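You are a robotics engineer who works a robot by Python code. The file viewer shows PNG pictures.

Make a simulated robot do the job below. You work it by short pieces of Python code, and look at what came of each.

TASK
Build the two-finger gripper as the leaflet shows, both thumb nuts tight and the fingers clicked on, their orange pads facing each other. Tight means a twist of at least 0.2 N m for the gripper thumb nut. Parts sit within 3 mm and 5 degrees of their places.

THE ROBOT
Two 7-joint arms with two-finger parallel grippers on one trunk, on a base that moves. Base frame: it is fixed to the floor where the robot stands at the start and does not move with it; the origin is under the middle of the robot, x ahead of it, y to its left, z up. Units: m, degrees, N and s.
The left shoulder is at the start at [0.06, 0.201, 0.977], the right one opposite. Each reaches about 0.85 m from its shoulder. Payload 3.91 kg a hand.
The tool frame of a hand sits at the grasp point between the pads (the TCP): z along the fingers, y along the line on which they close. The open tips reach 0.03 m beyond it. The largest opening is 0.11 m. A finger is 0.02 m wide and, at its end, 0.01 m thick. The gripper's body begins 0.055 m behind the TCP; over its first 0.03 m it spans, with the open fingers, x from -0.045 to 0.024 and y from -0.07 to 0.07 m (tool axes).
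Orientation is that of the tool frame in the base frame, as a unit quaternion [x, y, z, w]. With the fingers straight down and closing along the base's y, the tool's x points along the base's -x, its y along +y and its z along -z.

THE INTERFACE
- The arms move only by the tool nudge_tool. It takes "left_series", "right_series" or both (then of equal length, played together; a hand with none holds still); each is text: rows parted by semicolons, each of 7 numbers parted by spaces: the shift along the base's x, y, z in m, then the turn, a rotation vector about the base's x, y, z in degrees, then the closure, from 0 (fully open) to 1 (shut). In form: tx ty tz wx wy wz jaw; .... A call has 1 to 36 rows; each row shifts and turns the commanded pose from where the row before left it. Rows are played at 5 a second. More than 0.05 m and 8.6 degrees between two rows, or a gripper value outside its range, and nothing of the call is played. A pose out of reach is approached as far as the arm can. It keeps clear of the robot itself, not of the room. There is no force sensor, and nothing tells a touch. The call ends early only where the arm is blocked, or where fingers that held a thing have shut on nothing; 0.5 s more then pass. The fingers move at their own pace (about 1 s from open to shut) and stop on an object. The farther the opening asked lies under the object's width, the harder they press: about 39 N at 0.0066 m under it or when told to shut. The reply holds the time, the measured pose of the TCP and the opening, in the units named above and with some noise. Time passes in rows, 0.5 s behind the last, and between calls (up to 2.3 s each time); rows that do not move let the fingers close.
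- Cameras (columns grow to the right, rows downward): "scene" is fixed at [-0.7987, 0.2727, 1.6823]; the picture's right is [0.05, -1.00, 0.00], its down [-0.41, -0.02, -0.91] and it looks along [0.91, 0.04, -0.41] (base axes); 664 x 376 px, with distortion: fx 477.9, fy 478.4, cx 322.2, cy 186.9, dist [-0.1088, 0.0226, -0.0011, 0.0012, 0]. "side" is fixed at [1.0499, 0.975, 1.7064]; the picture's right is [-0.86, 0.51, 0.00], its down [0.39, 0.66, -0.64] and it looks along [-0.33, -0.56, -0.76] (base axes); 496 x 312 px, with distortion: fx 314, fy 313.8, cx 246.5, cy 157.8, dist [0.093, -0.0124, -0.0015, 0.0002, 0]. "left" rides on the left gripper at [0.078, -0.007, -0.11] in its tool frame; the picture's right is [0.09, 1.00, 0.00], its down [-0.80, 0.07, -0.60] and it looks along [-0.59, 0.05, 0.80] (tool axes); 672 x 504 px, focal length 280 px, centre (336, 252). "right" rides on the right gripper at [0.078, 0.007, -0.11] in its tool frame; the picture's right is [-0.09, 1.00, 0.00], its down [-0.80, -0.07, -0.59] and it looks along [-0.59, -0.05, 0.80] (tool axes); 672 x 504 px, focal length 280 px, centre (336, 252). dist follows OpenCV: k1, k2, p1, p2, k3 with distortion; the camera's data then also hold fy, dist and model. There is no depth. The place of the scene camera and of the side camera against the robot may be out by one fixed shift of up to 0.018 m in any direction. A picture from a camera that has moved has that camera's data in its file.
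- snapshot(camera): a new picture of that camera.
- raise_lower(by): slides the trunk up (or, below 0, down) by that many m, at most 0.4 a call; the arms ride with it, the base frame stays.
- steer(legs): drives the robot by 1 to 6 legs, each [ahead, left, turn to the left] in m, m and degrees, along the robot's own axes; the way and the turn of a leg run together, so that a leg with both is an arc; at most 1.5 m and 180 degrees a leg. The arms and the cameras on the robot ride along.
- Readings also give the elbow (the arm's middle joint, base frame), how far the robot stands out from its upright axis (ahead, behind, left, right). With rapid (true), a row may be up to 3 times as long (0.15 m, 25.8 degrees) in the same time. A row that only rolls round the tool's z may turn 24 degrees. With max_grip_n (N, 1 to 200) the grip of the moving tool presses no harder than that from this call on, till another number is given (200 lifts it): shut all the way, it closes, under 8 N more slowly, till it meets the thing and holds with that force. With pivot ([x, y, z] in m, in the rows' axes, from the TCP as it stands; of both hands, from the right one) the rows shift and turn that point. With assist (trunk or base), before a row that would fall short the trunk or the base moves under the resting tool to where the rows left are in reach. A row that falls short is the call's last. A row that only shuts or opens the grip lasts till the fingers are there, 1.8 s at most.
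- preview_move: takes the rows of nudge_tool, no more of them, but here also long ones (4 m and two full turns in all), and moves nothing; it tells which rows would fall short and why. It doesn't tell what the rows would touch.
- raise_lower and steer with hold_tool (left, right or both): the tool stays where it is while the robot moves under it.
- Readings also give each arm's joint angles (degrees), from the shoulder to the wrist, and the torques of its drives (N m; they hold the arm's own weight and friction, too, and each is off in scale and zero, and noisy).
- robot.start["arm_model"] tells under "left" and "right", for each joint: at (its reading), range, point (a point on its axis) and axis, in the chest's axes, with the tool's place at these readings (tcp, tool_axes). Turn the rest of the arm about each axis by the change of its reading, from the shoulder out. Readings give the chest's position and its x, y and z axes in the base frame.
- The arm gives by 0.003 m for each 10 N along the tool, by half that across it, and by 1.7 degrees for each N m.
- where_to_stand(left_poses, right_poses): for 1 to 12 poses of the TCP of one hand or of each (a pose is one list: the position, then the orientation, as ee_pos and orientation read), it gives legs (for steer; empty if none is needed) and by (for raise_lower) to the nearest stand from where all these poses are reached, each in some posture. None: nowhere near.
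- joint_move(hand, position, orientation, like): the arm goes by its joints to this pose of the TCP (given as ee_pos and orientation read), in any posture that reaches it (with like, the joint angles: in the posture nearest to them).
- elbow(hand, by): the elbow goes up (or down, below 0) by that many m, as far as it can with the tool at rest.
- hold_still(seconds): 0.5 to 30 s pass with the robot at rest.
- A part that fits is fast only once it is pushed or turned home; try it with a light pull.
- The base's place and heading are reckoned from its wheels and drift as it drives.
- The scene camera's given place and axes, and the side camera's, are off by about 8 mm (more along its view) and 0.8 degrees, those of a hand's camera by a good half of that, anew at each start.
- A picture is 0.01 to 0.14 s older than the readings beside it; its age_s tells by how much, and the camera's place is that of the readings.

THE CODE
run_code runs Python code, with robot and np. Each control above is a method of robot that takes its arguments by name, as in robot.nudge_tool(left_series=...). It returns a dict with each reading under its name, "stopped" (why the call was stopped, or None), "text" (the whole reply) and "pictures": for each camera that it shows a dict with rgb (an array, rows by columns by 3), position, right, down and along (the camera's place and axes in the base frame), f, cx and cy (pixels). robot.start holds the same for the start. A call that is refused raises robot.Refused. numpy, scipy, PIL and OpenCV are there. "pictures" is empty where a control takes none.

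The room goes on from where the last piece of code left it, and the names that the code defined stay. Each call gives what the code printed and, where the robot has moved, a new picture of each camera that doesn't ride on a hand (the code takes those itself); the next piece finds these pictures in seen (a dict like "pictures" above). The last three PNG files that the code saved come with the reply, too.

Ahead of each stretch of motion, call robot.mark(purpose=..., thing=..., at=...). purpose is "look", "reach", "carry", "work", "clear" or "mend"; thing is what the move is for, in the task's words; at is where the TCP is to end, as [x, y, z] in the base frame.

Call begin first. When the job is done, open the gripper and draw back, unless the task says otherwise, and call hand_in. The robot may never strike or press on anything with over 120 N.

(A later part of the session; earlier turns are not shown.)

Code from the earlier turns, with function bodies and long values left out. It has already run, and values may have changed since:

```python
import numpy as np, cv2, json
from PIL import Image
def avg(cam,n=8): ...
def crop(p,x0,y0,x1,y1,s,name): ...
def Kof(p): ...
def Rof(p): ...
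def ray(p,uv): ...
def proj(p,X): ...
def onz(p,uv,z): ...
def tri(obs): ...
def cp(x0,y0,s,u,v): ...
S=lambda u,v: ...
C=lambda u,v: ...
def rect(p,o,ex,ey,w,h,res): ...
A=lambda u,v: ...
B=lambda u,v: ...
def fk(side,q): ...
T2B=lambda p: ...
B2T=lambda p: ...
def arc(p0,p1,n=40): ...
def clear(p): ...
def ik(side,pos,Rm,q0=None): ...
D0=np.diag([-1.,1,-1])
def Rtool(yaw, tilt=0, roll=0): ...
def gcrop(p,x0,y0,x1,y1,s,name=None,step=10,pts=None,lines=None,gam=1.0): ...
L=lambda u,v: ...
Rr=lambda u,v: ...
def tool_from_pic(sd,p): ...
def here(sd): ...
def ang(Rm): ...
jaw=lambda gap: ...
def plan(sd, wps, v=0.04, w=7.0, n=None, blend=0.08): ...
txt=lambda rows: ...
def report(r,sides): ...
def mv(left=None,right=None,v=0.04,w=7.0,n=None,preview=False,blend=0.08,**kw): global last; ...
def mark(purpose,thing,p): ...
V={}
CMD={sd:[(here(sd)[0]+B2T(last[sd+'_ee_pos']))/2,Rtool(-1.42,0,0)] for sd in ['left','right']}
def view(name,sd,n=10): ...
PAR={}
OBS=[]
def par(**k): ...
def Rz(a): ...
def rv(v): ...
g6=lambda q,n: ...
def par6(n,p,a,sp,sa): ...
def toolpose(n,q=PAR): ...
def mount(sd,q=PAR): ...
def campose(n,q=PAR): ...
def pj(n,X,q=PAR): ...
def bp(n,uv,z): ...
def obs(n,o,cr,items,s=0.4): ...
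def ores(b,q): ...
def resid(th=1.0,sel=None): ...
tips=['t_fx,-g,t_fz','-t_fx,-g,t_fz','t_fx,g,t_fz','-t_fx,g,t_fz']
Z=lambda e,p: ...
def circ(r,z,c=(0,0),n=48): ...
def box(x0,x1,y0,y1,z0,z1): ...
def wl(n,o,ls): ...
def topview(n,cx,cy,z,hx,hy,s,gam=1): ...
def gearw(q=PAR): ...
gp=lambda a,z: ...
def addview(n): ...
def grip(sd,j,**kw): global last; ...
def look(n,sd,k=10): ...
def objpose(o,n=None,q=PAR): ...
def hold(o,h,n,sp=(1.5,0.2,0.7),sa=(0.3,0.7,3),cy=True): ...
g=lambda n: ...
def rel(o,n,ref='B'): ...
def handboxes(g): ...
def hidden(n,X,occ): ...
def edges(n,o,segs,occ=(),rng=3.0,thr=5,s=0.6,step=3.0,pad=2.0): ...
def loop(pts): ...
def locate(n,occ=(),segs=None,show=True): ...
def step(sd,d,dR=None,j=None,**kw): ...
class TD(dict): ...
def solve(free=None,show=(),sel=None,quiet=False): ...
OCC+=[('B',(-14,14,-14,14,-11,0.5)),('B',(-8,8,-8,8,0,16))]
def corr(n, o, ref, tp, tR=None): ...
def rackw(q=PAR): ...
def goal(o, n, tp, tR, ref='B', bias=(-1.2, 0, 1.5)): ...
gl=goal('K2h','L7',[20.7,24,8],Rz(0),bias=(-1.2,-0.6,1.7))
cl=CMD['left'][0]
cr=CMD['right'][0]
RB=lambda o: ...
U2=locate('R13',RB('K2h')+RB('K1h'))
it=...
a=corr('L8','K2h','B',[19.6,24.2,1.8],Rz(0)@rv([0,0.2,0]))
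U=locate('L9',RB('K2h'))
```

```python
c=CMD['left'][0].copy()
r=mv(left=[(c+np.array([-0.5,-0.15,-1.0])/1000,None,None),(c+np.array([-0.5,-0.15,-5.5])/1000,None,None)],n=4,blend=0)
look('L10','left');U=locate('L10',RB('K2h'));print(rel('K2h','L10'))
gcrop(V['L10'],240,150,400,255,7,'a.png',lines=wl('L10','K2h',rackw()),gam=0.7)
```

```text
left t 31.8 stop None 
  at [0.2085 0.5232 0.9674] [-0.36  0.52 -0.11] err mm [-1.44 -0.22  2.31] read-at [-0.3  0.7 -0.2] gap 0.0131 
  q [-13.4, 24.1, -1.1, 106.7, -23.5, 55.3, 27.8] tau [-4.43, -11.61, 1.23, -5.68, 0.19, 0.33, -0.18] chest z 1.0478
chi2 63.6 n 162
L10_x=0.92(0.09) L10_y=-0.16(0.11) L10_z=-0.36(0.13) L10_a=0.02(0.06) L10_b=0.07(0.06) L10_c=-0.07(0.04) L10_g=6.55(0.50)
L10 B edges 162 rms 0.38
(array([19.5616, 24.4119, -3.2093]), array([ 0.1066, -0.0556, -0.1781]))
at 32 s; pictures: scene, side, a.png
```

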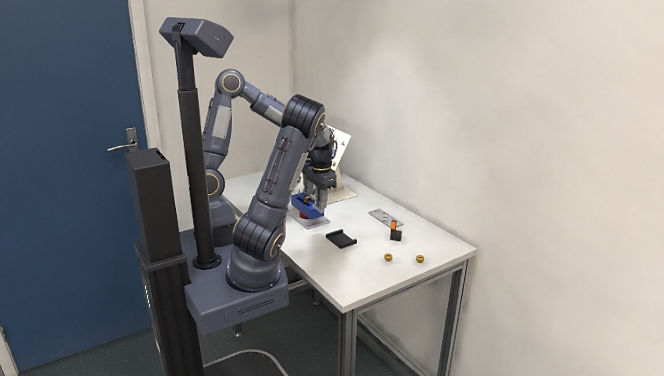

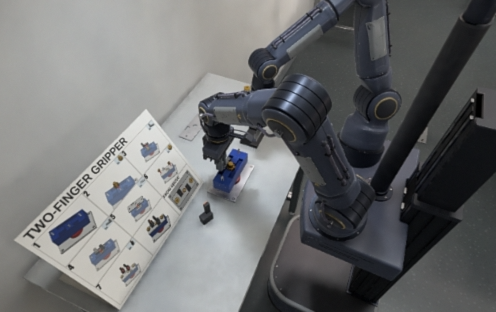

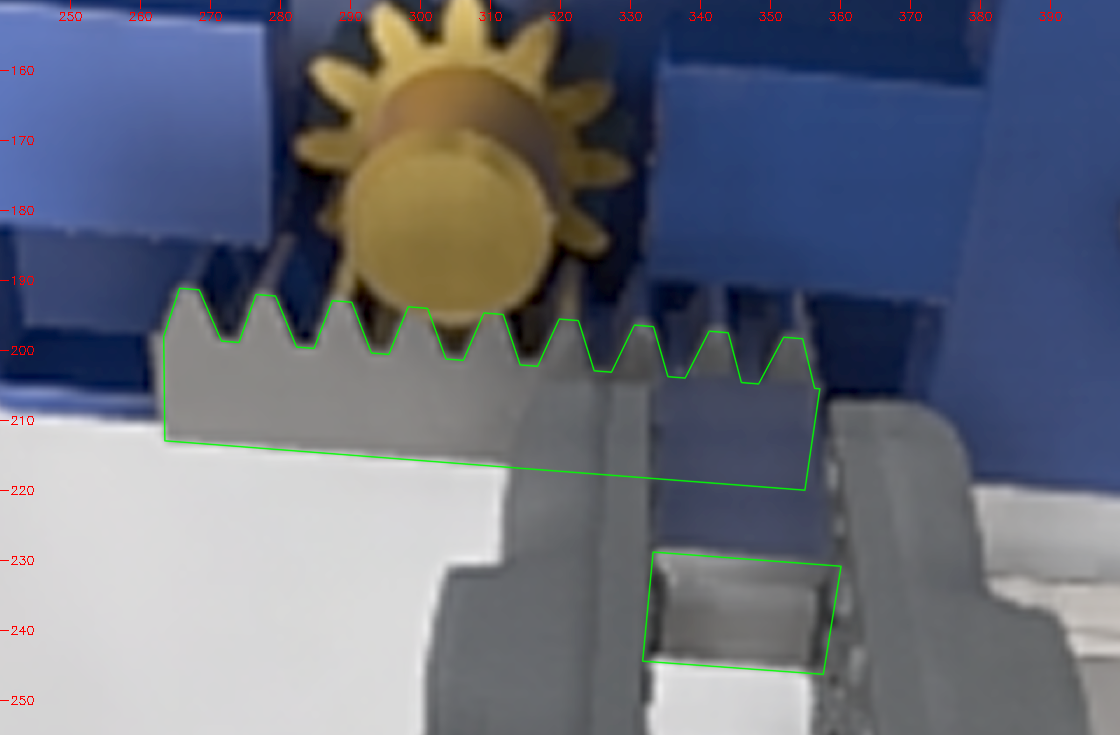

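```python
mark('work','far rack',CMD['left'][0]-[0,0,0.0085])
r=step('left',[0,-0.1,-12],n=5)
look('L11','left');U=locate('L11',RB('K2h'));print(rel('K2h','L11'))
look('R14','right');V['R14']['other']='L11';U2=locate('R14',RB('K2h')+RB('K1h'))
a=gcrop(V['L11'],240,150,400,255,5,lines=wl('L11','K2h',rackw()),gam=0.7)
b=gcrop(V['R14'],460,170,620,275,5,lines=wl('R14','K2h',rackw()),gam=0.7)
Image.fromarray(np.hstack([a,b])).save('a.png')
```

```text
left t 32.9 stop None 
  at [0.2092 0.5232 0.9587] [-0.4   0.6  -0.13] err mm [-0.73 -0.11  5.62] read-at [-0.  -0.2 -0.9] gap 0.0131 
  q [-13.1, 25.2, -1.4, 107.2, -23.8, 53.8, 28.0] tau [-3.25, -7.69, 0.75, -2.93, 0.49, 0.26, -0.21] chest z 1.048
chi2 93.7 n 186
L11_x=0.09(0.08) L11_y=-0.04(0.10) L11_z=-0.23(0.12) L11_a=0.03(0.06) L11_b=0.09(0.06) L11_c=-0.08(0.04) L11_g=6.55(0.50)
L11 B edges 186 rms 0.46
(array([ 19.613 ,  24.1189, -12.1195]), array([ 0.0773, -0.0729, -0.1844]))
chi2 137.0 n 189
R14_x=0.78(0.20) R14_y=-0.05(0.15) R14_z=0.52(0.25) R14_a=0.05(0.05) R14_b=-0.07(0.06) R14_c=0.04(0.05) R14_g=6.35(0.50)
R14 B edges 189 rms 0.6
at 33 s; pictures: scene, side, a.png
```

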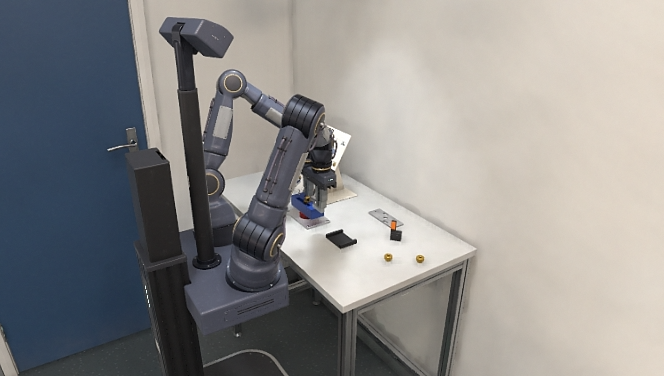

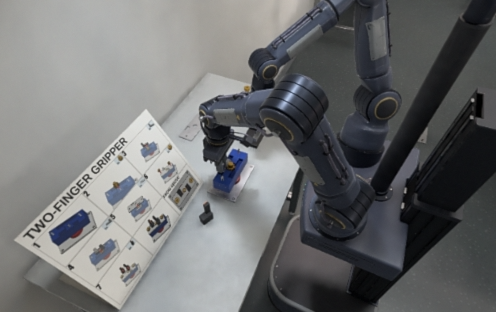

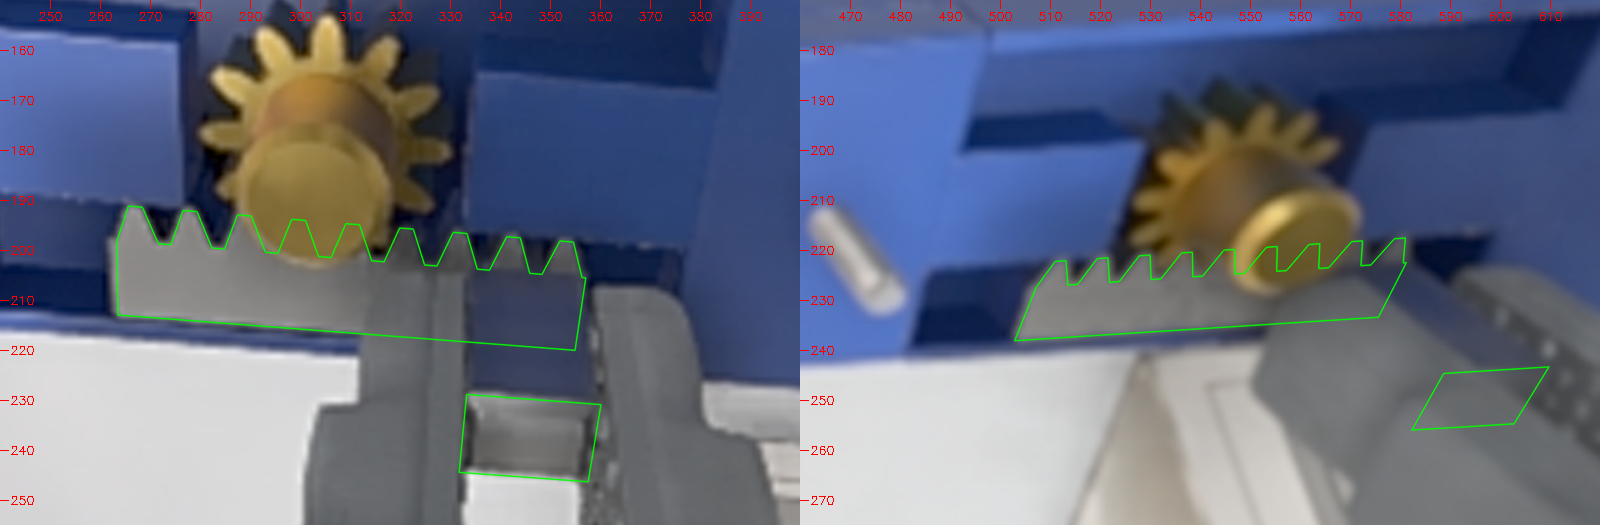

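```python
c=CMD['left'][0].copy()
mark('clear','far rack',[0.15,0.67,1.0])
r=mv(left=[(c+[0,0,0.003],None,jaw(0.026))],n=2)
assert r['left_finger_gap']>0.018
OCC+=[('B',(9.8,24.6,-25,31,-11,0.3)),('B',(14.5,24.6,17,31,0,29))]
gl=goal('K1h','R13',[-20.7,-24.2,8],Rz(180),bias=(-1.3,1.5,1.0)); print(gl[0],ang(gl[1]))
r=mv(left=[(c+[0,0,0.05],None,jaw(0.03)),([0.15,0.67,1.0],Rtool(0,0),jaw(0.04))],blend=0.08)
mark('carry','near rack',gl[0])
r=mv(right=[([0.16,0.40,1.012],None,None),([*gl[0][:2],1.012],gl[1],None),(gl[0],None,None)],v=0.03,blend=0.06)
look('L12','left');look('R15','right');V['R15']['other']='L12';V['L12']['other']='R15'
U=locate('R15',RB('K1h'));U2=locate('L12',RB('K1h'))
print(rel('K1h','R15'))
gcrop(V['R15'],280,135,460,255,7.5,'a.png',lines=wl('R15','K1h',rackw()),pts=U,gam=0.7)
gcrop(V['L12'],20,165,180,265,8,'b.png',lines=wl('L12','K1h',rackw()),pts=U2,gam=0.7)
```

```text
left t 33.9 stop None 
  at [0.2093 0.5236 0.9584] [-0.39  0.48 -0.15] err mm [-0.67  0.26  2.35] read-at [ 0.  -0.3 -0.9] gap 0.0259 
  q [-13.0, 25.2, -1.4, 107.2, -23.7, 53.9, 27.9] tau [-4.4, -12.68, 1.46, -5.65, 0.06, -0.02, -0.15] chest z 1.0477
[0.1675 0.4738 0.9783] [-0.5754 -0.0568 -0.0202]
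left t 35.7 stop None 
  at [0.1484 0.6697 1.0016] [ 0.09  0.09 -0.24] err mm [-1.62 -0.3   1.6 ] read-at [-0.6  0.7 -0.7] gap 0.0393 
  q [0.6, 5.7, -8.2, 113.2, -21.8, 59.8, 3.6] tau [-3.09, -8.69, 1.27, -6.18, -0.03, 0.21, -0.13] chest z 1.0478
right t 38.4 stop None 
  at [0.1665 0.475  0.981 ] [-0.57  0.15 -0.03] err mm [-1.01  1.15  2.72] read-at [ 0.2  0.8 -1. ] gap 0.0127 
  q [-42.8, 46.0, 5.2, 86.9, -19.4, 63.6, 57.2] tau [-3.07, -15.15, 1.84, -5.66, 0.05, -0.06, -0.05] chest z 1.047
chi2 94.2 n 128
R15_x=-0.28(0.13) R15_y=-0.35(0.13) R15_z=-0.38(0.15) R15_a=0.02(0.06) R15_b=0.03(0.06) R15_c=-0.05(0.05) R15_g=6.35(0.50)
R15 B edges 128 rms 0.6
chi2 60.3 n 167
L12_x=0.22(0.22) L12_y=0.51(0.16) L12_z=-0.38(0.28) L12_a=0.06(0.05) L12_b=0.01(0.06) L12_c=-0.03(0.05) L12_g=19.65(0.50)
L12 B edges 167 rms 0.41
(array([-20.5247, -24.4809,   8.8322]), array([179.9488,  -0.0522,  -0.0037]))
at 38 s; pictures: scene, side, a.png, b.png
```

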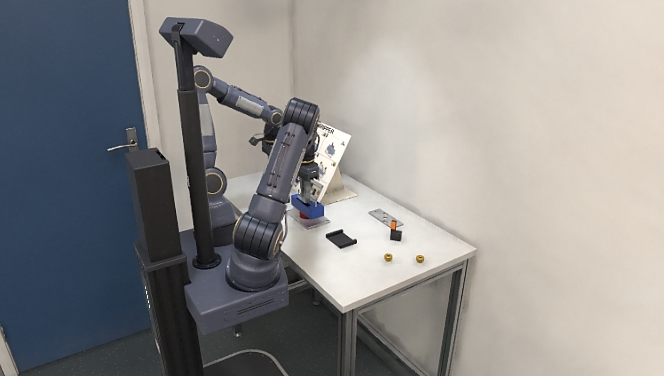

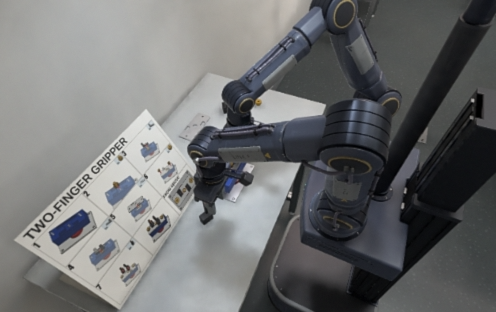

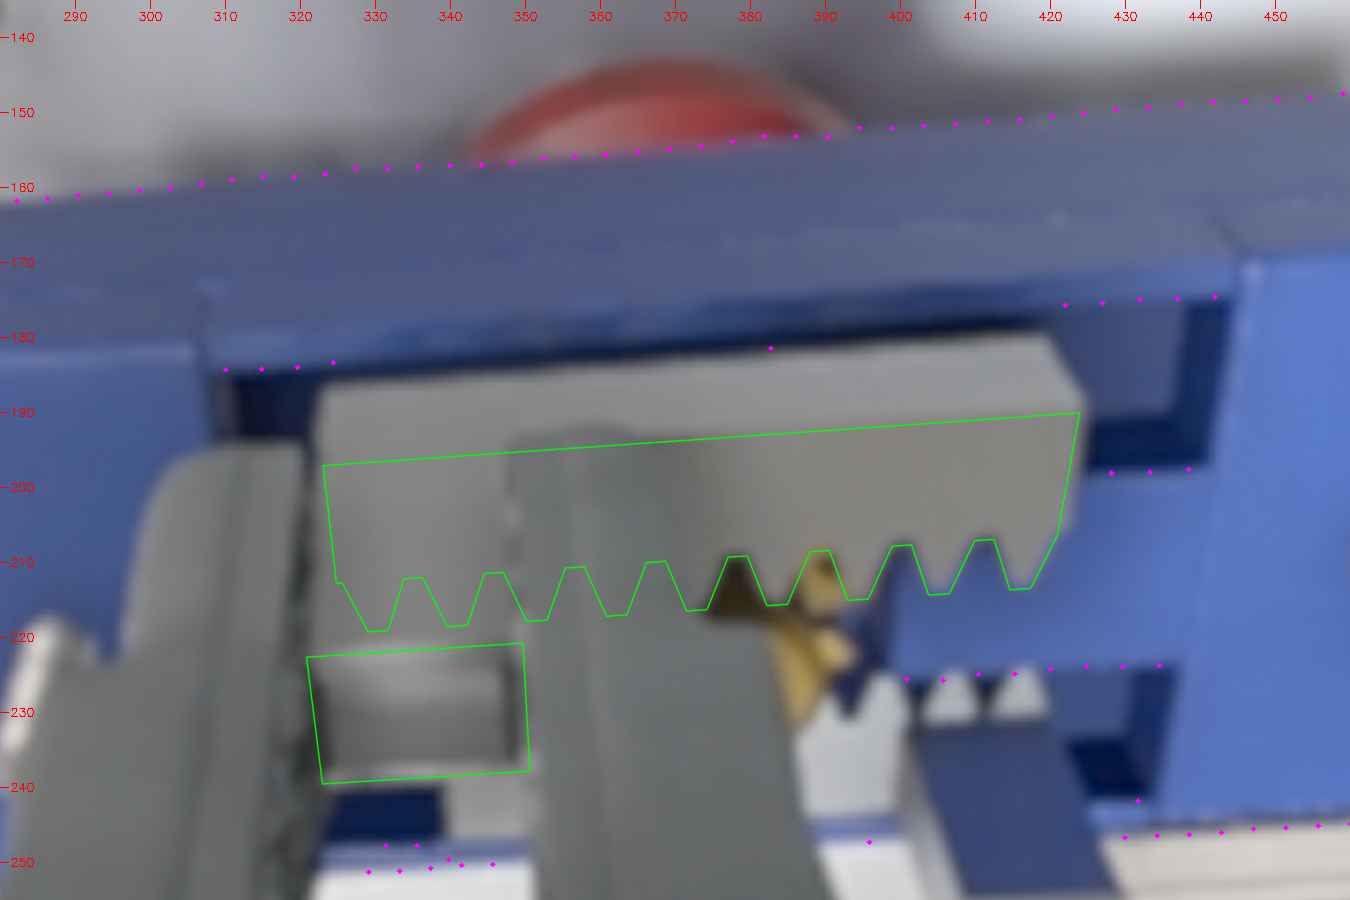

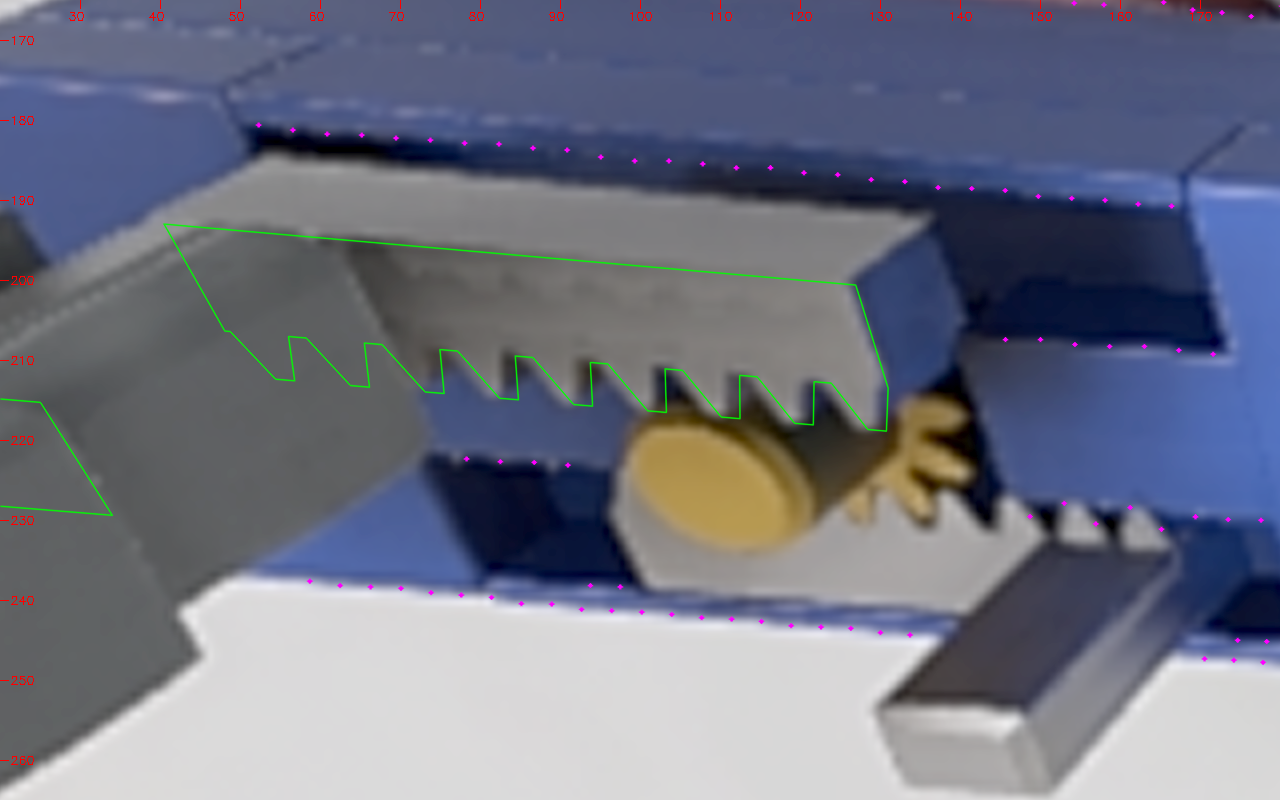

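```python
for b in OBS:
    if 'nrm' in b: b['w']=0.6
obs('R15','K1h',(280,135,7.5),[('k_w,-k_l,0',1046,331),('k_w,k_B,0',322,385),('k_w,-k_l,k_h',1086,405)]+[(f'k_root,k_y0-{7.5-i}*k_p,k_h',*p) for i,p in enumerate([(985,536),(902,542),(819,549),(737,555)])],0.4)
obs('L12','K1h',(20,165,8),[('k_w,-k_l,0',936,214),('k_w,k_B,0',262,153),('k_w,-k_l,k_h',853,280)]+[(f'k_root,k_y0-{7.5-i}*k_p,k_h',*p) for i,p in enumerate([(823,381),(749,375),(674,368),(599,361),(524,355),(449,348)])],0.4)
solve(show=['K1h','k'])
print(rel('K1h','R15'))
a=corr('R15','K1h','B',[-19.6,-24.2,1.8],Rz(180))
mark('carry','near rack',a[0]-[0,0,0.0135])
r=mv(right=[(*a,None)],n=2)
look('R16','right');U=locate('R16',RB('K1h'));print(rel('K1h','R16'))
```

```text
chi2 756.9 n 2735
K1h_x=1.40(0.29) K1h_y=-0.02(0.11) K1h_z=-53.40(0.34) K1h_a=-0.13(0.24) K1h_b=0.48(0.37) K1h_c=179.59(0.25)
k_w=5.18(0.15) k_l=49.11(0.12) k_h=11.84(0.17) k_H=40.58(0.30) k_a=3.13(0.11) k_b=5.74(0.09) k_tip=-9.84(0.12) k_root=-5.27(0.14) k_y0=4.08(0.10) k_p=6.27(0.01) k_A=4.96(0.11) k_B=7.03(0.07)
(array([-21.4964, -24.4365,   9.0725]), array([179.6176,   0.488 ,  -0.1744]))
right t 39.2 stop None 
  at [0.1679 0.475  0.9727] [-0.16  0.66  0.03] err mm [-1.08  1.06  1.7 ] read-at [-0.8 -0.5 -0.5] gap 0.0127 
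  q [-42.7, 46.5, 4.9, 87.7, -20.1, 62.0, 57.1] tau [-3.71, -15.09, 1.67, -5.74, 0.02, 0.02, 0.02] chest z 1.047
chi2 18.7 n 125
R16_x=0.24(0.12) R16_y=0.07(0.12) R16_z=0.00(0.14) R16_a=0.06(0.06) R16_b=-0.02(0.06) R16_c=-0.07(0.05) R16_g=6.35(0.50)
R16 B edges 125 rms 0.22
(array([-19.5164, -24.6903,   1.4437]), array([-179.9576,   -0.0825,   -0.0569]))
at 39 s; pictures: scene, side
```

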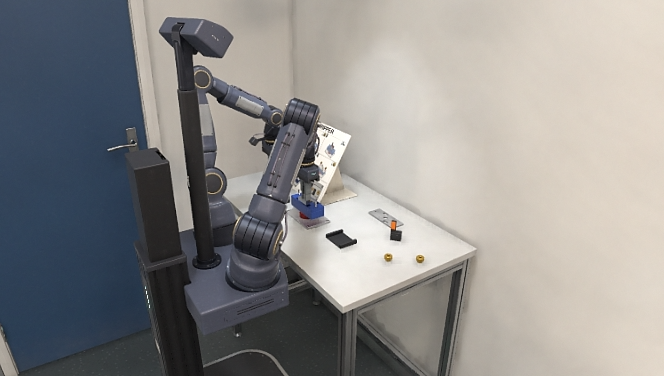

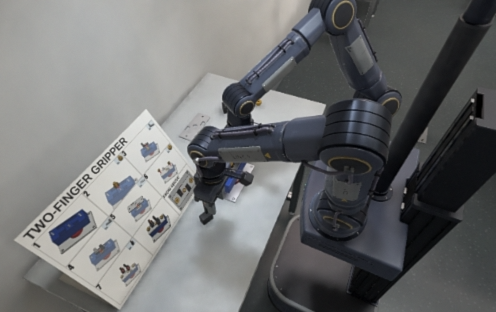

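```python
c=CMD['right'][0].copy()
r=mv(right=[(c+np.array([0,0.5,-0.8])/1000,None,None),(c+np.array([0,0.5,-5.0])/1000,None,None)],n=4,blend=0)
look('R17','right');U=locate('R17',RB('K1h'));e=rel('K1h','R17');print(e)
nm='R17'
if e[0][2]<-2.5:
    mark('work','near rack',CMD['right'][0]-[0,0,0.0085])
    r=step('right',[0,0,-12],n=5)
    look('R18','right');U=locate('R18',RB('K1h'));print(rel('K1h','R18'));nm='R18'
look('L13','left');V['L13']['other']=nm;U2=locate('L13',RB('K1h'))
a=gcrop(V[nm],290,150,450,255,5,lines=wl(nm,'K1h',rackw()),gam=0.7)
b=gcrop(V['L13'],30,165,190,270,5,lines=wl('L13','K1h',rackw()),gam=0.7)
Image.fromarray(np.hstack([a,b])).save('a.png')
```

```text
right t 40.2 stop None 
  at [0.1675 0.4753 0.9672] [-0.23  0.67 -0.09] err mm [-1.4   0.95  1.24] read-at [0.2 0.1 0.2] gap 0.0127 
  q [-42.7, 47.0, 4.8, 87.7, -20.1, 61.3, 57.2] tau [-2.93, -14.48, 1.82, -6.06, -0.03, -0.1, -0.04] chest z 1.047
chi2 25.7 n 124
R17_x=0.29(0.11) R17_y=0.48(0.12) R17_z=0.52(0.13) R17_a=0.08(0.06) R17_b=-0.02(0.06) R17_c=-0.07(0.05) R17_g=6.35(0.50)
R17 B edges 124 rms 0.25
(array([-19.2599, -23.566 ,  -3.1614]), array([179.9967,  -0.1143,  -0.0218]))
right t 41.3 stop None 
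  at [0.1668 0.4758 0.9591] [-0.15  0.6   0.13] err mm [-2.18  1.45  5.1 ] read-at [ 1.1 -0.2 -0.4] gap 0.0127 
  q [-42.5, 47.8, 4.6, 88.3, -20.4, 59.9, 57.4] tau [-2.37, -11.34, 1.07, -4.62, -0.12, -0.4, -0.06] chest z 1.0471
chi2 42.7 n 137
R18_x=0.58(0.11) R18_y=-0.35(0.11) R18_z=-0.13(0.13) R18_a=0.05(0.06) R18_b=-0.09(0.06) R18_c=-0.06(0.05) R18_g=6.35(0.50)
R18 B edges 137 rms 0.34
(array([-19.3169, -23.9534, -12.2362]), array([179.9301,  -0.1383,   0.0571]))
chi2 59.5 n 156
L13_x=0.04(0.22) L13_y=0.46(0.17) L13_z=-0.22(0.28) L13_a=0.06(0.05) L13_b=-0.04(0.06) L13_c=-0.03(0.05) L13_g=19.65(0.50)
L13 B edges 156 rms 0.42
at 41 s; pictures: scene, side, a.png
```

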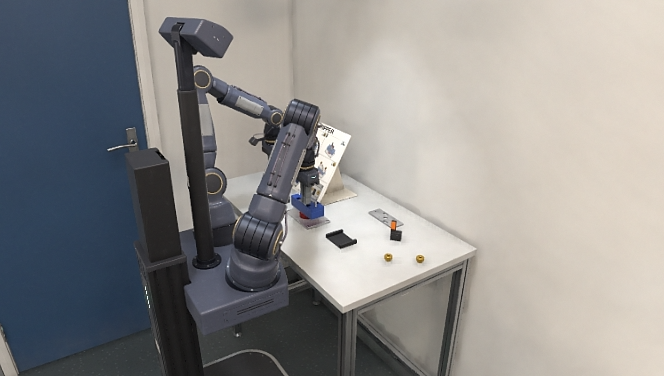

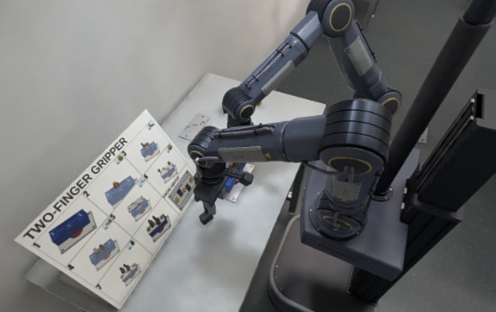

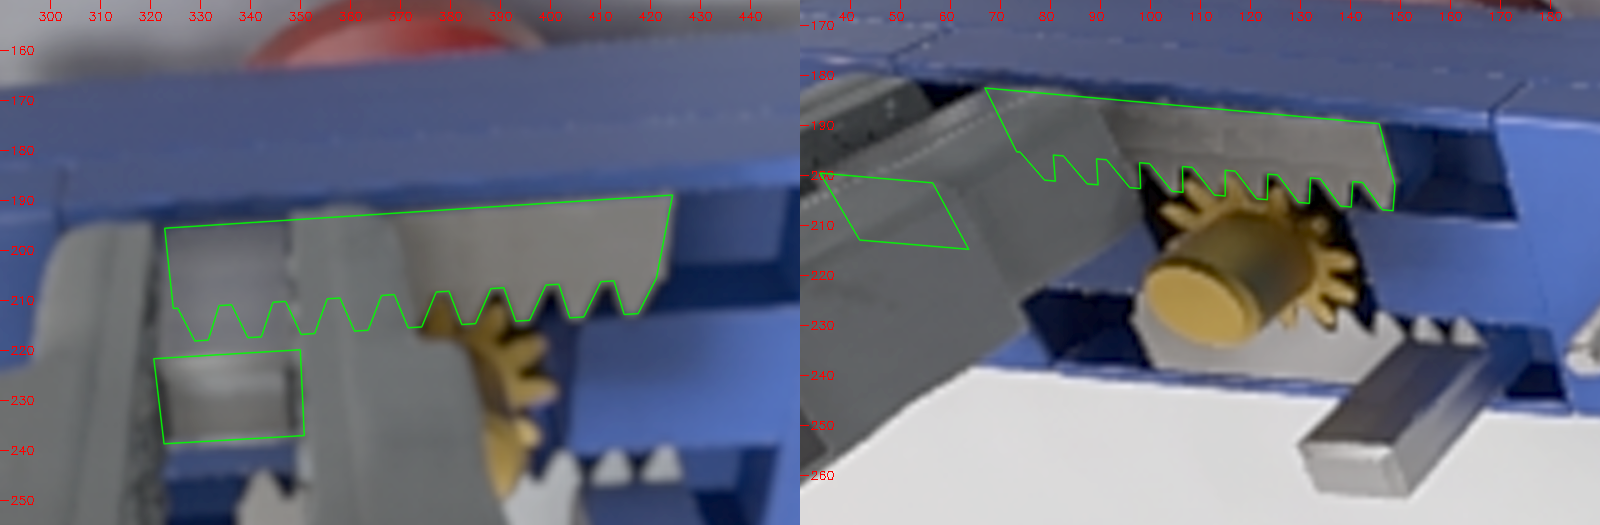

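```python
c=CMD['right'][0].copy()
OCC+=[('B',(-24.6,-9.8,-31,25,-11,0.3)),('B',(-24.6,-14.5,-31,-17,0,29))]
mark('clear','near rack',c+[0,0,0.05])
r=mv(right=[(c+[0,0,0.003],None,jaw(0.026))],n=2)
assert r['right_finger_gap']>0.018
wp=[(c+[0,0,0.055],Rtool(2,0),jaw(0.03)),([0.36,0.355,0.975],Rtool(75,0),jaw(0.076)),([0.425,0.3275,0.915],Rtool(88.1,0),None)]
pv=robot.preview_move(right_series=txt(plan('right',wp,blend=0.05)[0]))['text'];print(pv)
if 'every row' in pv:
    mark('reach','cover plate',[0.425,0.3275,0.878])
    r=mv(right=wp,blend=0.05)
    look('R19','right');look('L14','left')
    def coverw(q=PAR):
        o=box(-q['c_W'],q['c_W'],-q['c_L'],q['c_L'],0,-q['c_T'])[:1]+[circ(9,0),circ(3.4,0,(0,q['b_s'])),circ(3.4,0,(0,-q['b_s']))]
        return o+[s*box(q['c_t0'],q['c_t1'],q['c_s0'],q['c_s1'],0,0)[0] for s in (1,-1)]
    gcrop(V['R19'],230,50,440,280,5,'a.png',lines=wl('R19','C',coverw()))
    gcrop(V['L14'],0,150,240,280,5,'b.png',20,gam=0.8)
```

```text
right t 42.2 stop None 
  at [0.1682 0.4754 0.9586] [-0.19  0.57 -0.04] err mm [-0.78  1.03  1.59] read-at [-0.  -0.2 -1.2] gap 0.0259 
  q [-42.5, 47.9, 4.6, 88.2, -20.3, 60.0, 57.3] tau [-3.56, -15.03, 1.81, -5.2, 0.0, -0.06, 0.01] chest z 1.0469
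every row is in reach
right t 45.9 stop None 
  at [0.4222 0.3277 0.9156] [88.18 -0.2   0.07] err mm [-2.75  0.23  0.62] read-at [ 1.7  0.8 -0.8] gap 0.0762 
  q [-12.2, 72.1, 18.4, 37.0, -37.1, 81.6, -61.7] tau [-6.15, -21.07, 1.91, -5.08, -0.09, -0.05, 0.04] chest z 1.0465
at 46 s; pictures: scene, side, a.png, b.png
```

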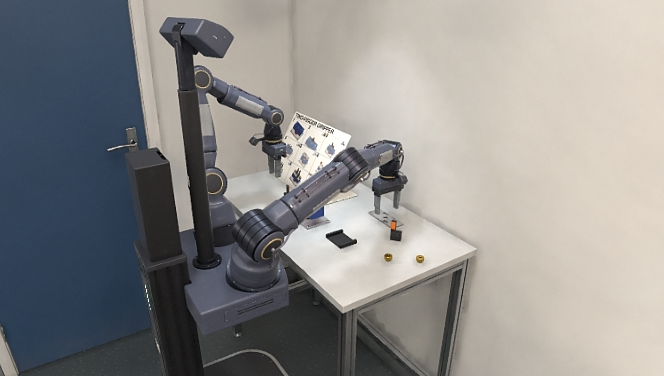

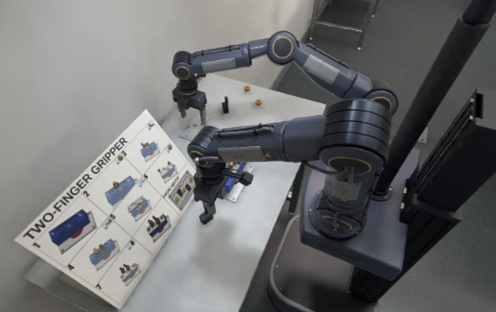

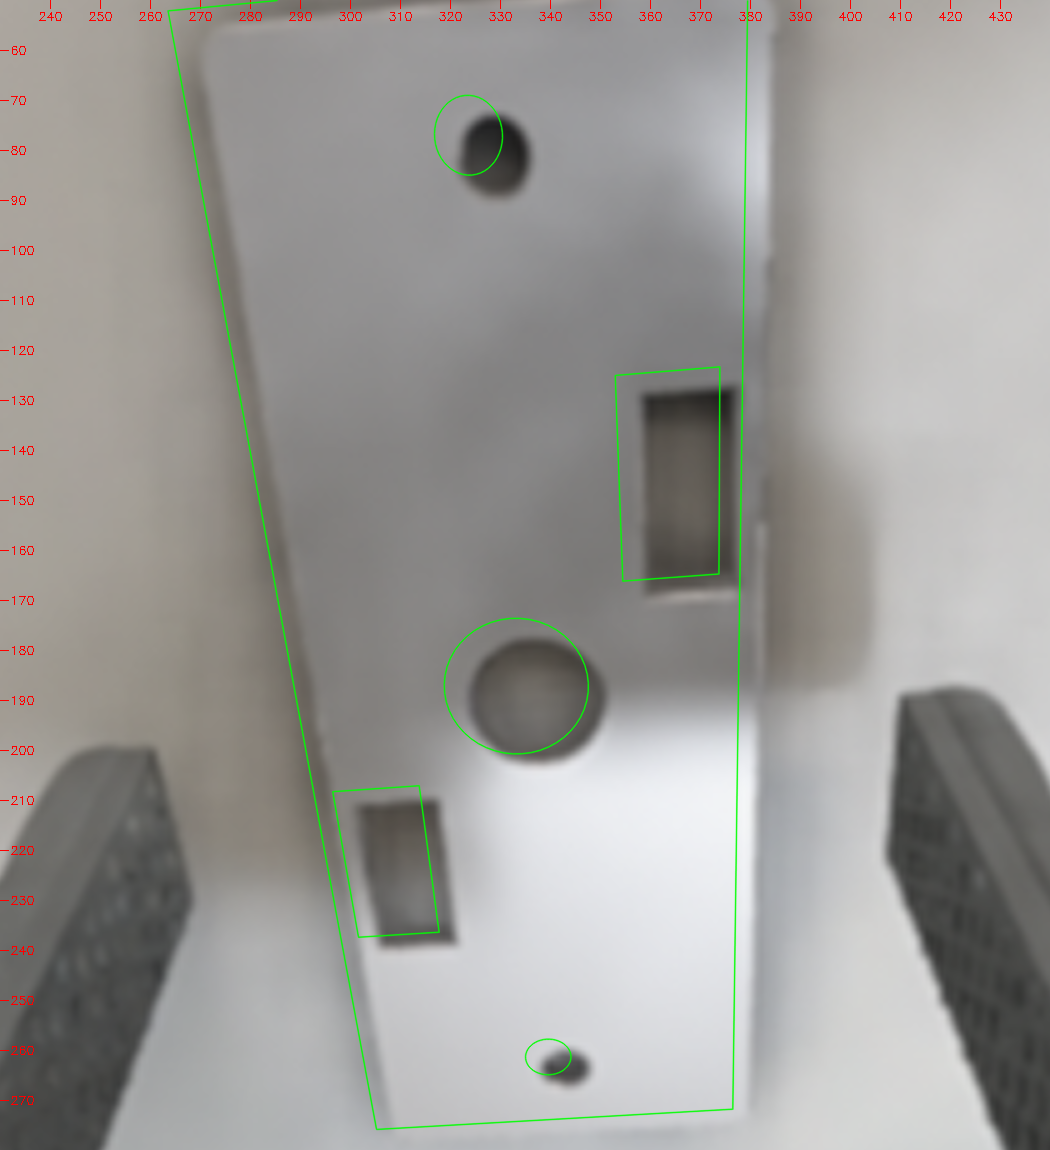

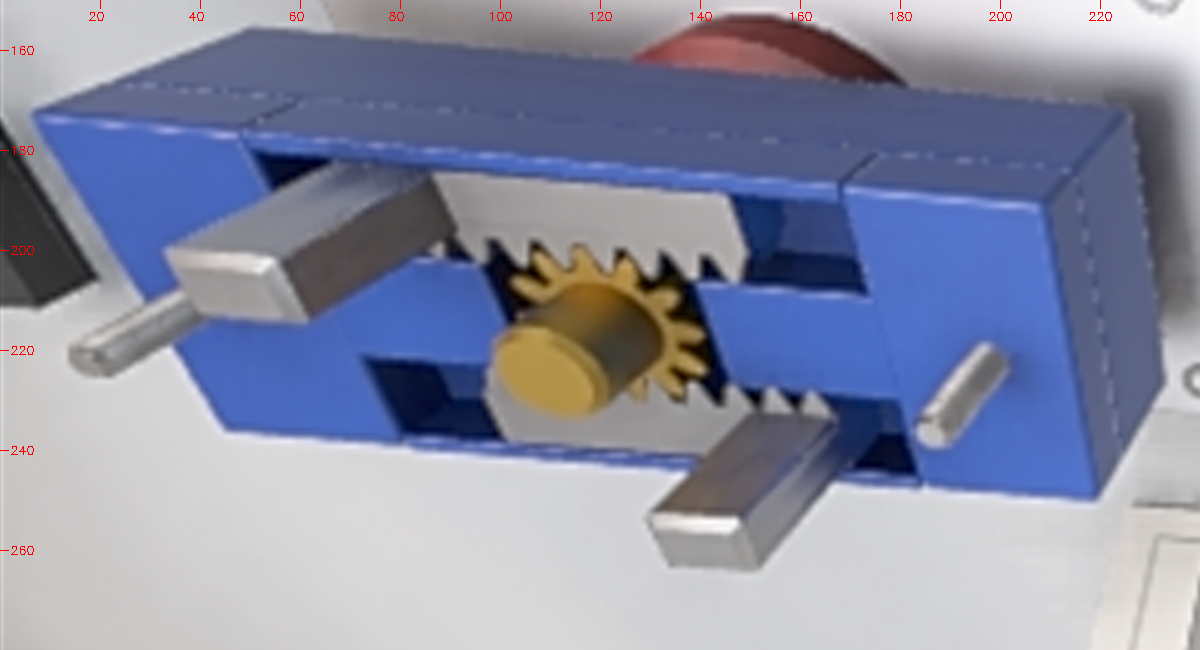

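```python
for b in OBS:
    if 'nrm' in b: b['w']=0.6
par(t_x0=(0,3))
obs('R19','tool',(230,50,5),Z(tips,[(155,748),(195,901),(900,696),(886,858)]))
for b in OBS:
    if b['o'] in('tool','otool') and 'ex' in b:
        b['ex']=[('t_x0+'+e if 't_fx' in e and 't_x0' not in e else e) for e in b['ex']]; b['code']=compile('['+','.join('('+e+')' for e in b['ex'])+']','e','eval')
tips=['t_x0+'+e for e in tips]
obs('R19','C',(230,50,5),[('0,-b_s,0',496,157),('0,b_s,0',565,1067),('0,0,0',537,702),('-c_t0,-c_s1,0',641,393),('-c_t1,-c_s1,0',740,385),('-c_t1,-c_s0,0',738,589),('-c_t0,-c_s0,0',645,595),('c_t0,c_s0,0',439,798),('c_t1,c_s0,0',355,803),('c_t1,c_s1,0',379,949),('c_t0,c_s1,0',458,944)],0.4)
solve(show=['left','right','t','B','b','C','c','G','R19','R2']); resid(1.2,lambda b:'nrm' not in b)
print(rel('tool','R19','C'))
```

```text
chi2 829.7 n 3307
left_x=4.22(0.36) left_y=-4.52(0.16) left_z=0.06(0.33) left_a=0.22(0.05) left_b=-0.01(0.06) left_c=0.25(0.04)
right_x=-5.44(0.35) right_y=-0.90(0.11) right_z=7.37(0.32) right_a=0.24(0.04) right_b=-0.24(0.06) right_c=-0.52(0.04)
t_fx=9.44(0.06) t_fz=29.82(0.36) t_sx=24.33(0.55) t_sz=-62.16(0.49) t_1=24.95(0.23) t_2=45.45(0.41) t_x0=1.38(0.35)
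B_x=188.06(0.30) B_y=499.27(0.12) B_z=917.54(0.32) B_a=-0.03(0.04) B_b=0.02(0.04) B_c=-0.64(0.04)
b_L=71.40(0.08) b_W=27.57(0.04) b_pL=41.99(0.07) b_pW=24.99(0.04) b_iW=9.60(0.03) b_iL=16.23(0.08) b_D=11.61(0.16) b_s=58.88(0.11) b_sH=21.78(0.21) b_pin=-2.35(0.72) b_qL=79.36(0.10) b_qW=49.29(0.12) b_qz=-62.86(0.18) b_kL=70.98(0.14) b_kW=41.02(0.12) b_kz=-61.90(0.23) b_H=39.91(0.16)
C_x=422.94(0.35) C_y=328.61(0.26) C_z=853.84(0.43) C_a=0.00(0.05) C_b=-0.00(0.05) C_c=-1.92(0.11)
c_L=71.17(0.25) c_W=27.66(0.25) c_s0=12.55(0.12) c_s1=35.46(0.13) c_t0=13.80(0.11) c_t1=25.01(0.12) c_T=6.50(0.39)
G_x=482.31(0.46) G_y=191.59(0.32) G_z=847.33(0.44) G_c=-9.33(0.38)
R19_x=0.74(0.34) R19_y=-0.60(0.33) R19_z=-0.07(0.37) R19_a=-0.02(0.07) R19_b=-0.01(0.07) R19_c=0.01(0.07) R19_g=38.23(0.14)
R2_x=0.13(0.31) R2_y=0.23(0.30) R2_z=0.37(0.37) R2_a=-0.00(0.06) R2_b=0.00(0.07) R2_c=0.00(0.06) R2_g=24.90(0.12)
L2 B 0,-b_s,b_sH [-1.6  0.7]
R5 B -b_W,b_L,0 [0.4 1.3]
L3 Gh g_R*-0.8660,g_R*0.5000,g_h [ 2.1 -0.8]
L3 otool t_x0+-t_fx,7.3,t_fz [-4.6 -4.1]
R9 Gp g_R*-1.0000,g_R*0.0000,0 [ 0.2 -1.5]
R13 K2h k_w,-k_l,k_h [-1.2  0.7]
(array([ 0.9133, -1.0393, 61.3046]), array([90.1741,  0.1426, -0.322 ]))
at 46 s; pictures: none, as the robot has not moved
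```

```python
def handboxes(g):
    x=PAR['t_x0']
    return [(x-10.5,x+10.5,g,g+11,-55,30.5),(x-10.5,x+10.5,-g-11,-g,-55,30.5),(x-11,x+11,g,g+15,-55,9),(x-11,x+11,-g-15,-g,-55,9),(-45,25,-72,72,-75,-53)]
a=corr('R19','tool','C',[0.3,1.2,24.9],Rz(90))
r=mv(right=[(*a,jaw(0.068))],n=4)
look('R20','right')
CSL=[(f'{s}c_t{a},{s}c_s{b},0',f'{s}c_t{c},{s}c_s{d},0') for s in '+-' for a,b,c,d in [(0,0,0,1),(0,1,1,1),(1,1,1,0),(1,0,0,0)]]
for rg in (4,2):
    U=edges('R20','C',CSL,rng=rg,step=2); solve(free=['R20'],sel=lambda b:b['n']=='R20')
resid(sel=lambda b:b['n']=='R20'); print(g6(PAR,'R20'),rel('tool','R20','C'))
look('L15','left')
a=gcrop(V['R20'],240,80,440,290,4,lines=wl('R20','C',coverw()),pts=U); b=gcrop(V['L15'],20,270,140,375,8)
Image.fromarray(np.hstack([a,b])).save('a.png')
```

```text
right t 47.1 stop None 
  at [0.4217 0.3306 0.8804] [88.11  0.3  -0.35] err mm [-2.77  0.8   1.76] read-at [ 1.8  1.  -0.3] gap 0.0681 
  q [-11.1, 74.0, 17.9, 39.6, -37.3, 76.6, -60.7] tau [-6.16, -20.85, 2.2, -4.75, 0.05, 0.03, 0.04] chest z 1.0465
R20 C edges 64 rms 0.5
(array([ 0.6726, -0.1799,  0.5714]), array([-0.0135,  0.0096,  0.0231])) (array([ 0.2304,  2.2794, 26.9622]), array([90.0315, -0.2663,  0.283 ]))
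at 47 s; pictures: scene, side, a.png
```

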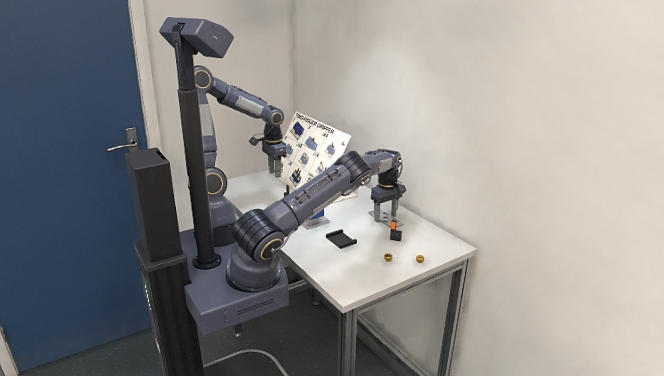

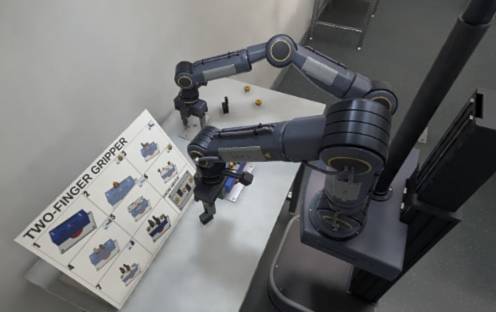

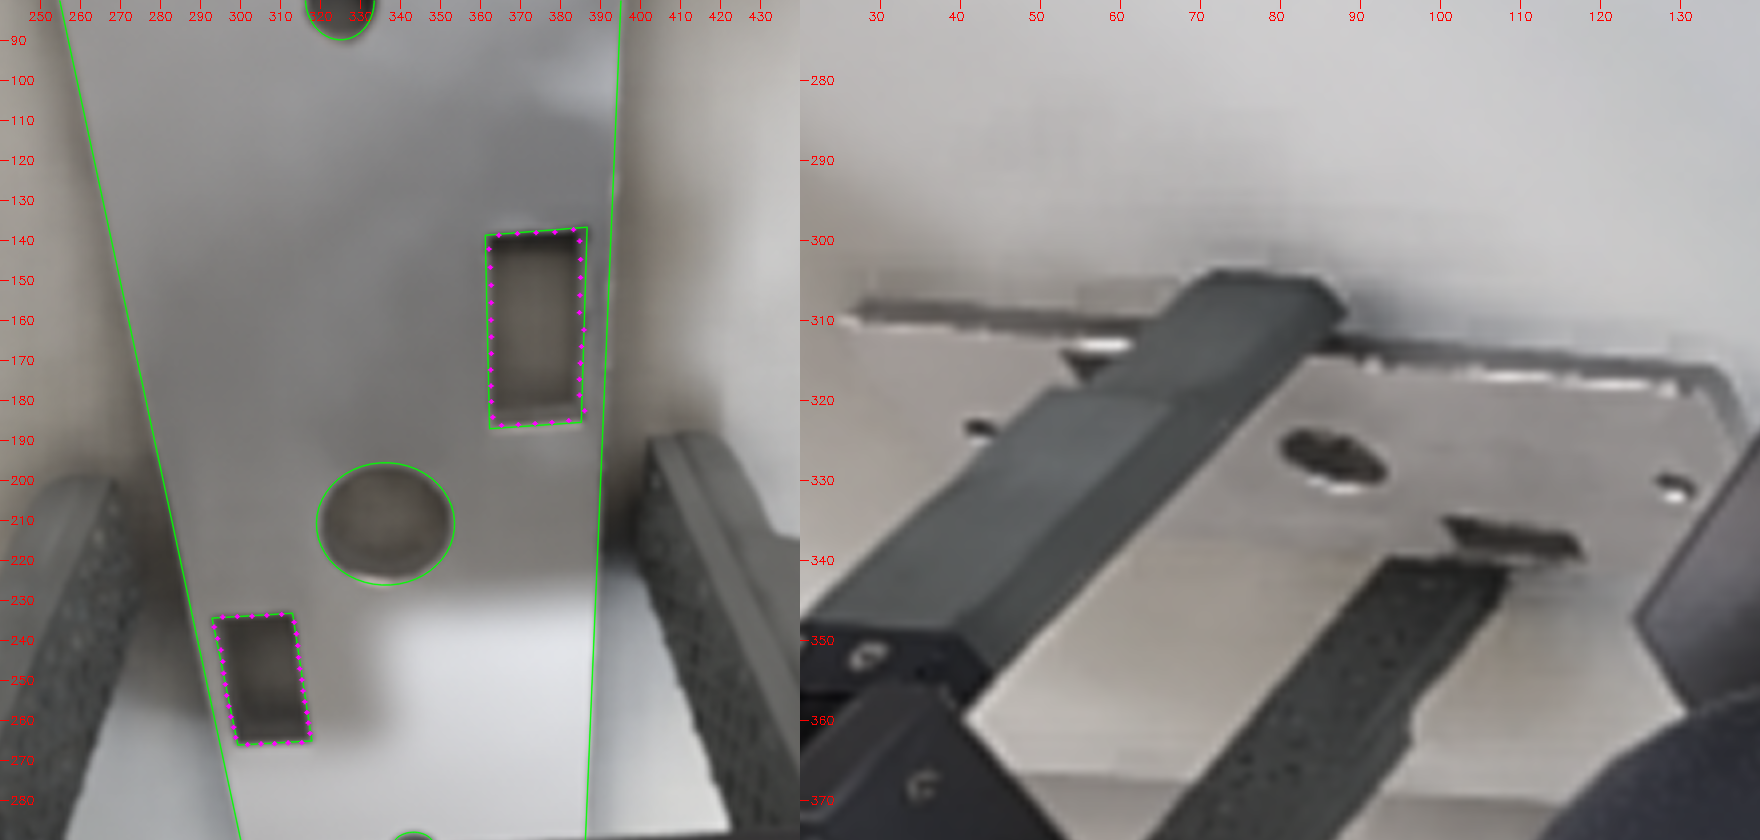

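```python
OBS[-1]['w']=0.4
r=step('right',[0,-0.6,-1.9],n=1)
r=grip('right',1.0)
look('R21','right')
for rg in (4,2):
    U=edges('R21','C',CSL,rng=rg,step=2); solve(free=['R21'],sel=lambda b:b['n']=='R21')
resid(sel=lambda b:b['n']=='R21'); print(g6(PAR,'R21'),rel('tool','R21','C'))
gcrop(V['R21'],230,30,440,295,4.5,'a.png',lines=wl('R21','C',coverw()[:1]))
```

```text
right t 47.3 stop None 
  at [0.4218 0.3306 0.8803] [88.11  0.32 -0.3 ] err mm [-2.64  1.4   3.58] read-at [ 1.7  0.9 -0.3] gap 0.0679 
  q [-11.1, 74.1, 17.9, 39.4, -37.3, 76.8, -60.8] tau [-5.44, -18.39, 1.81, -4.71, -0.14, -0.3, -0.06] chest z 1.0466
right t 48.6 stop None 
  at [0.423  0.3302 0.8802] [88.    0.26  0.04] err mm [-1.45  1.08  3.46] read-at [ 1.1  0.5 -0.5] gap 0.0552 
  q [-11.1, 74.4, 17.9, 38.7, -37.2, 77.3, -61.0] tau [-5.34, -18.53, 1.57, -3.76, 0.02, 0.4, -0.02] chest z 1.0465
R21 C edges 64 rms 0.42
(array([-0.7729,  0.3583,  0.2785]), array([-0.0112,  0.0265,  0.0373])) (array([-0.2298,  2.2325, 26.3687]), array([89.9343,  0.0677,  0.2431]))
at 49 s; pictures: scene, side, a.png
```

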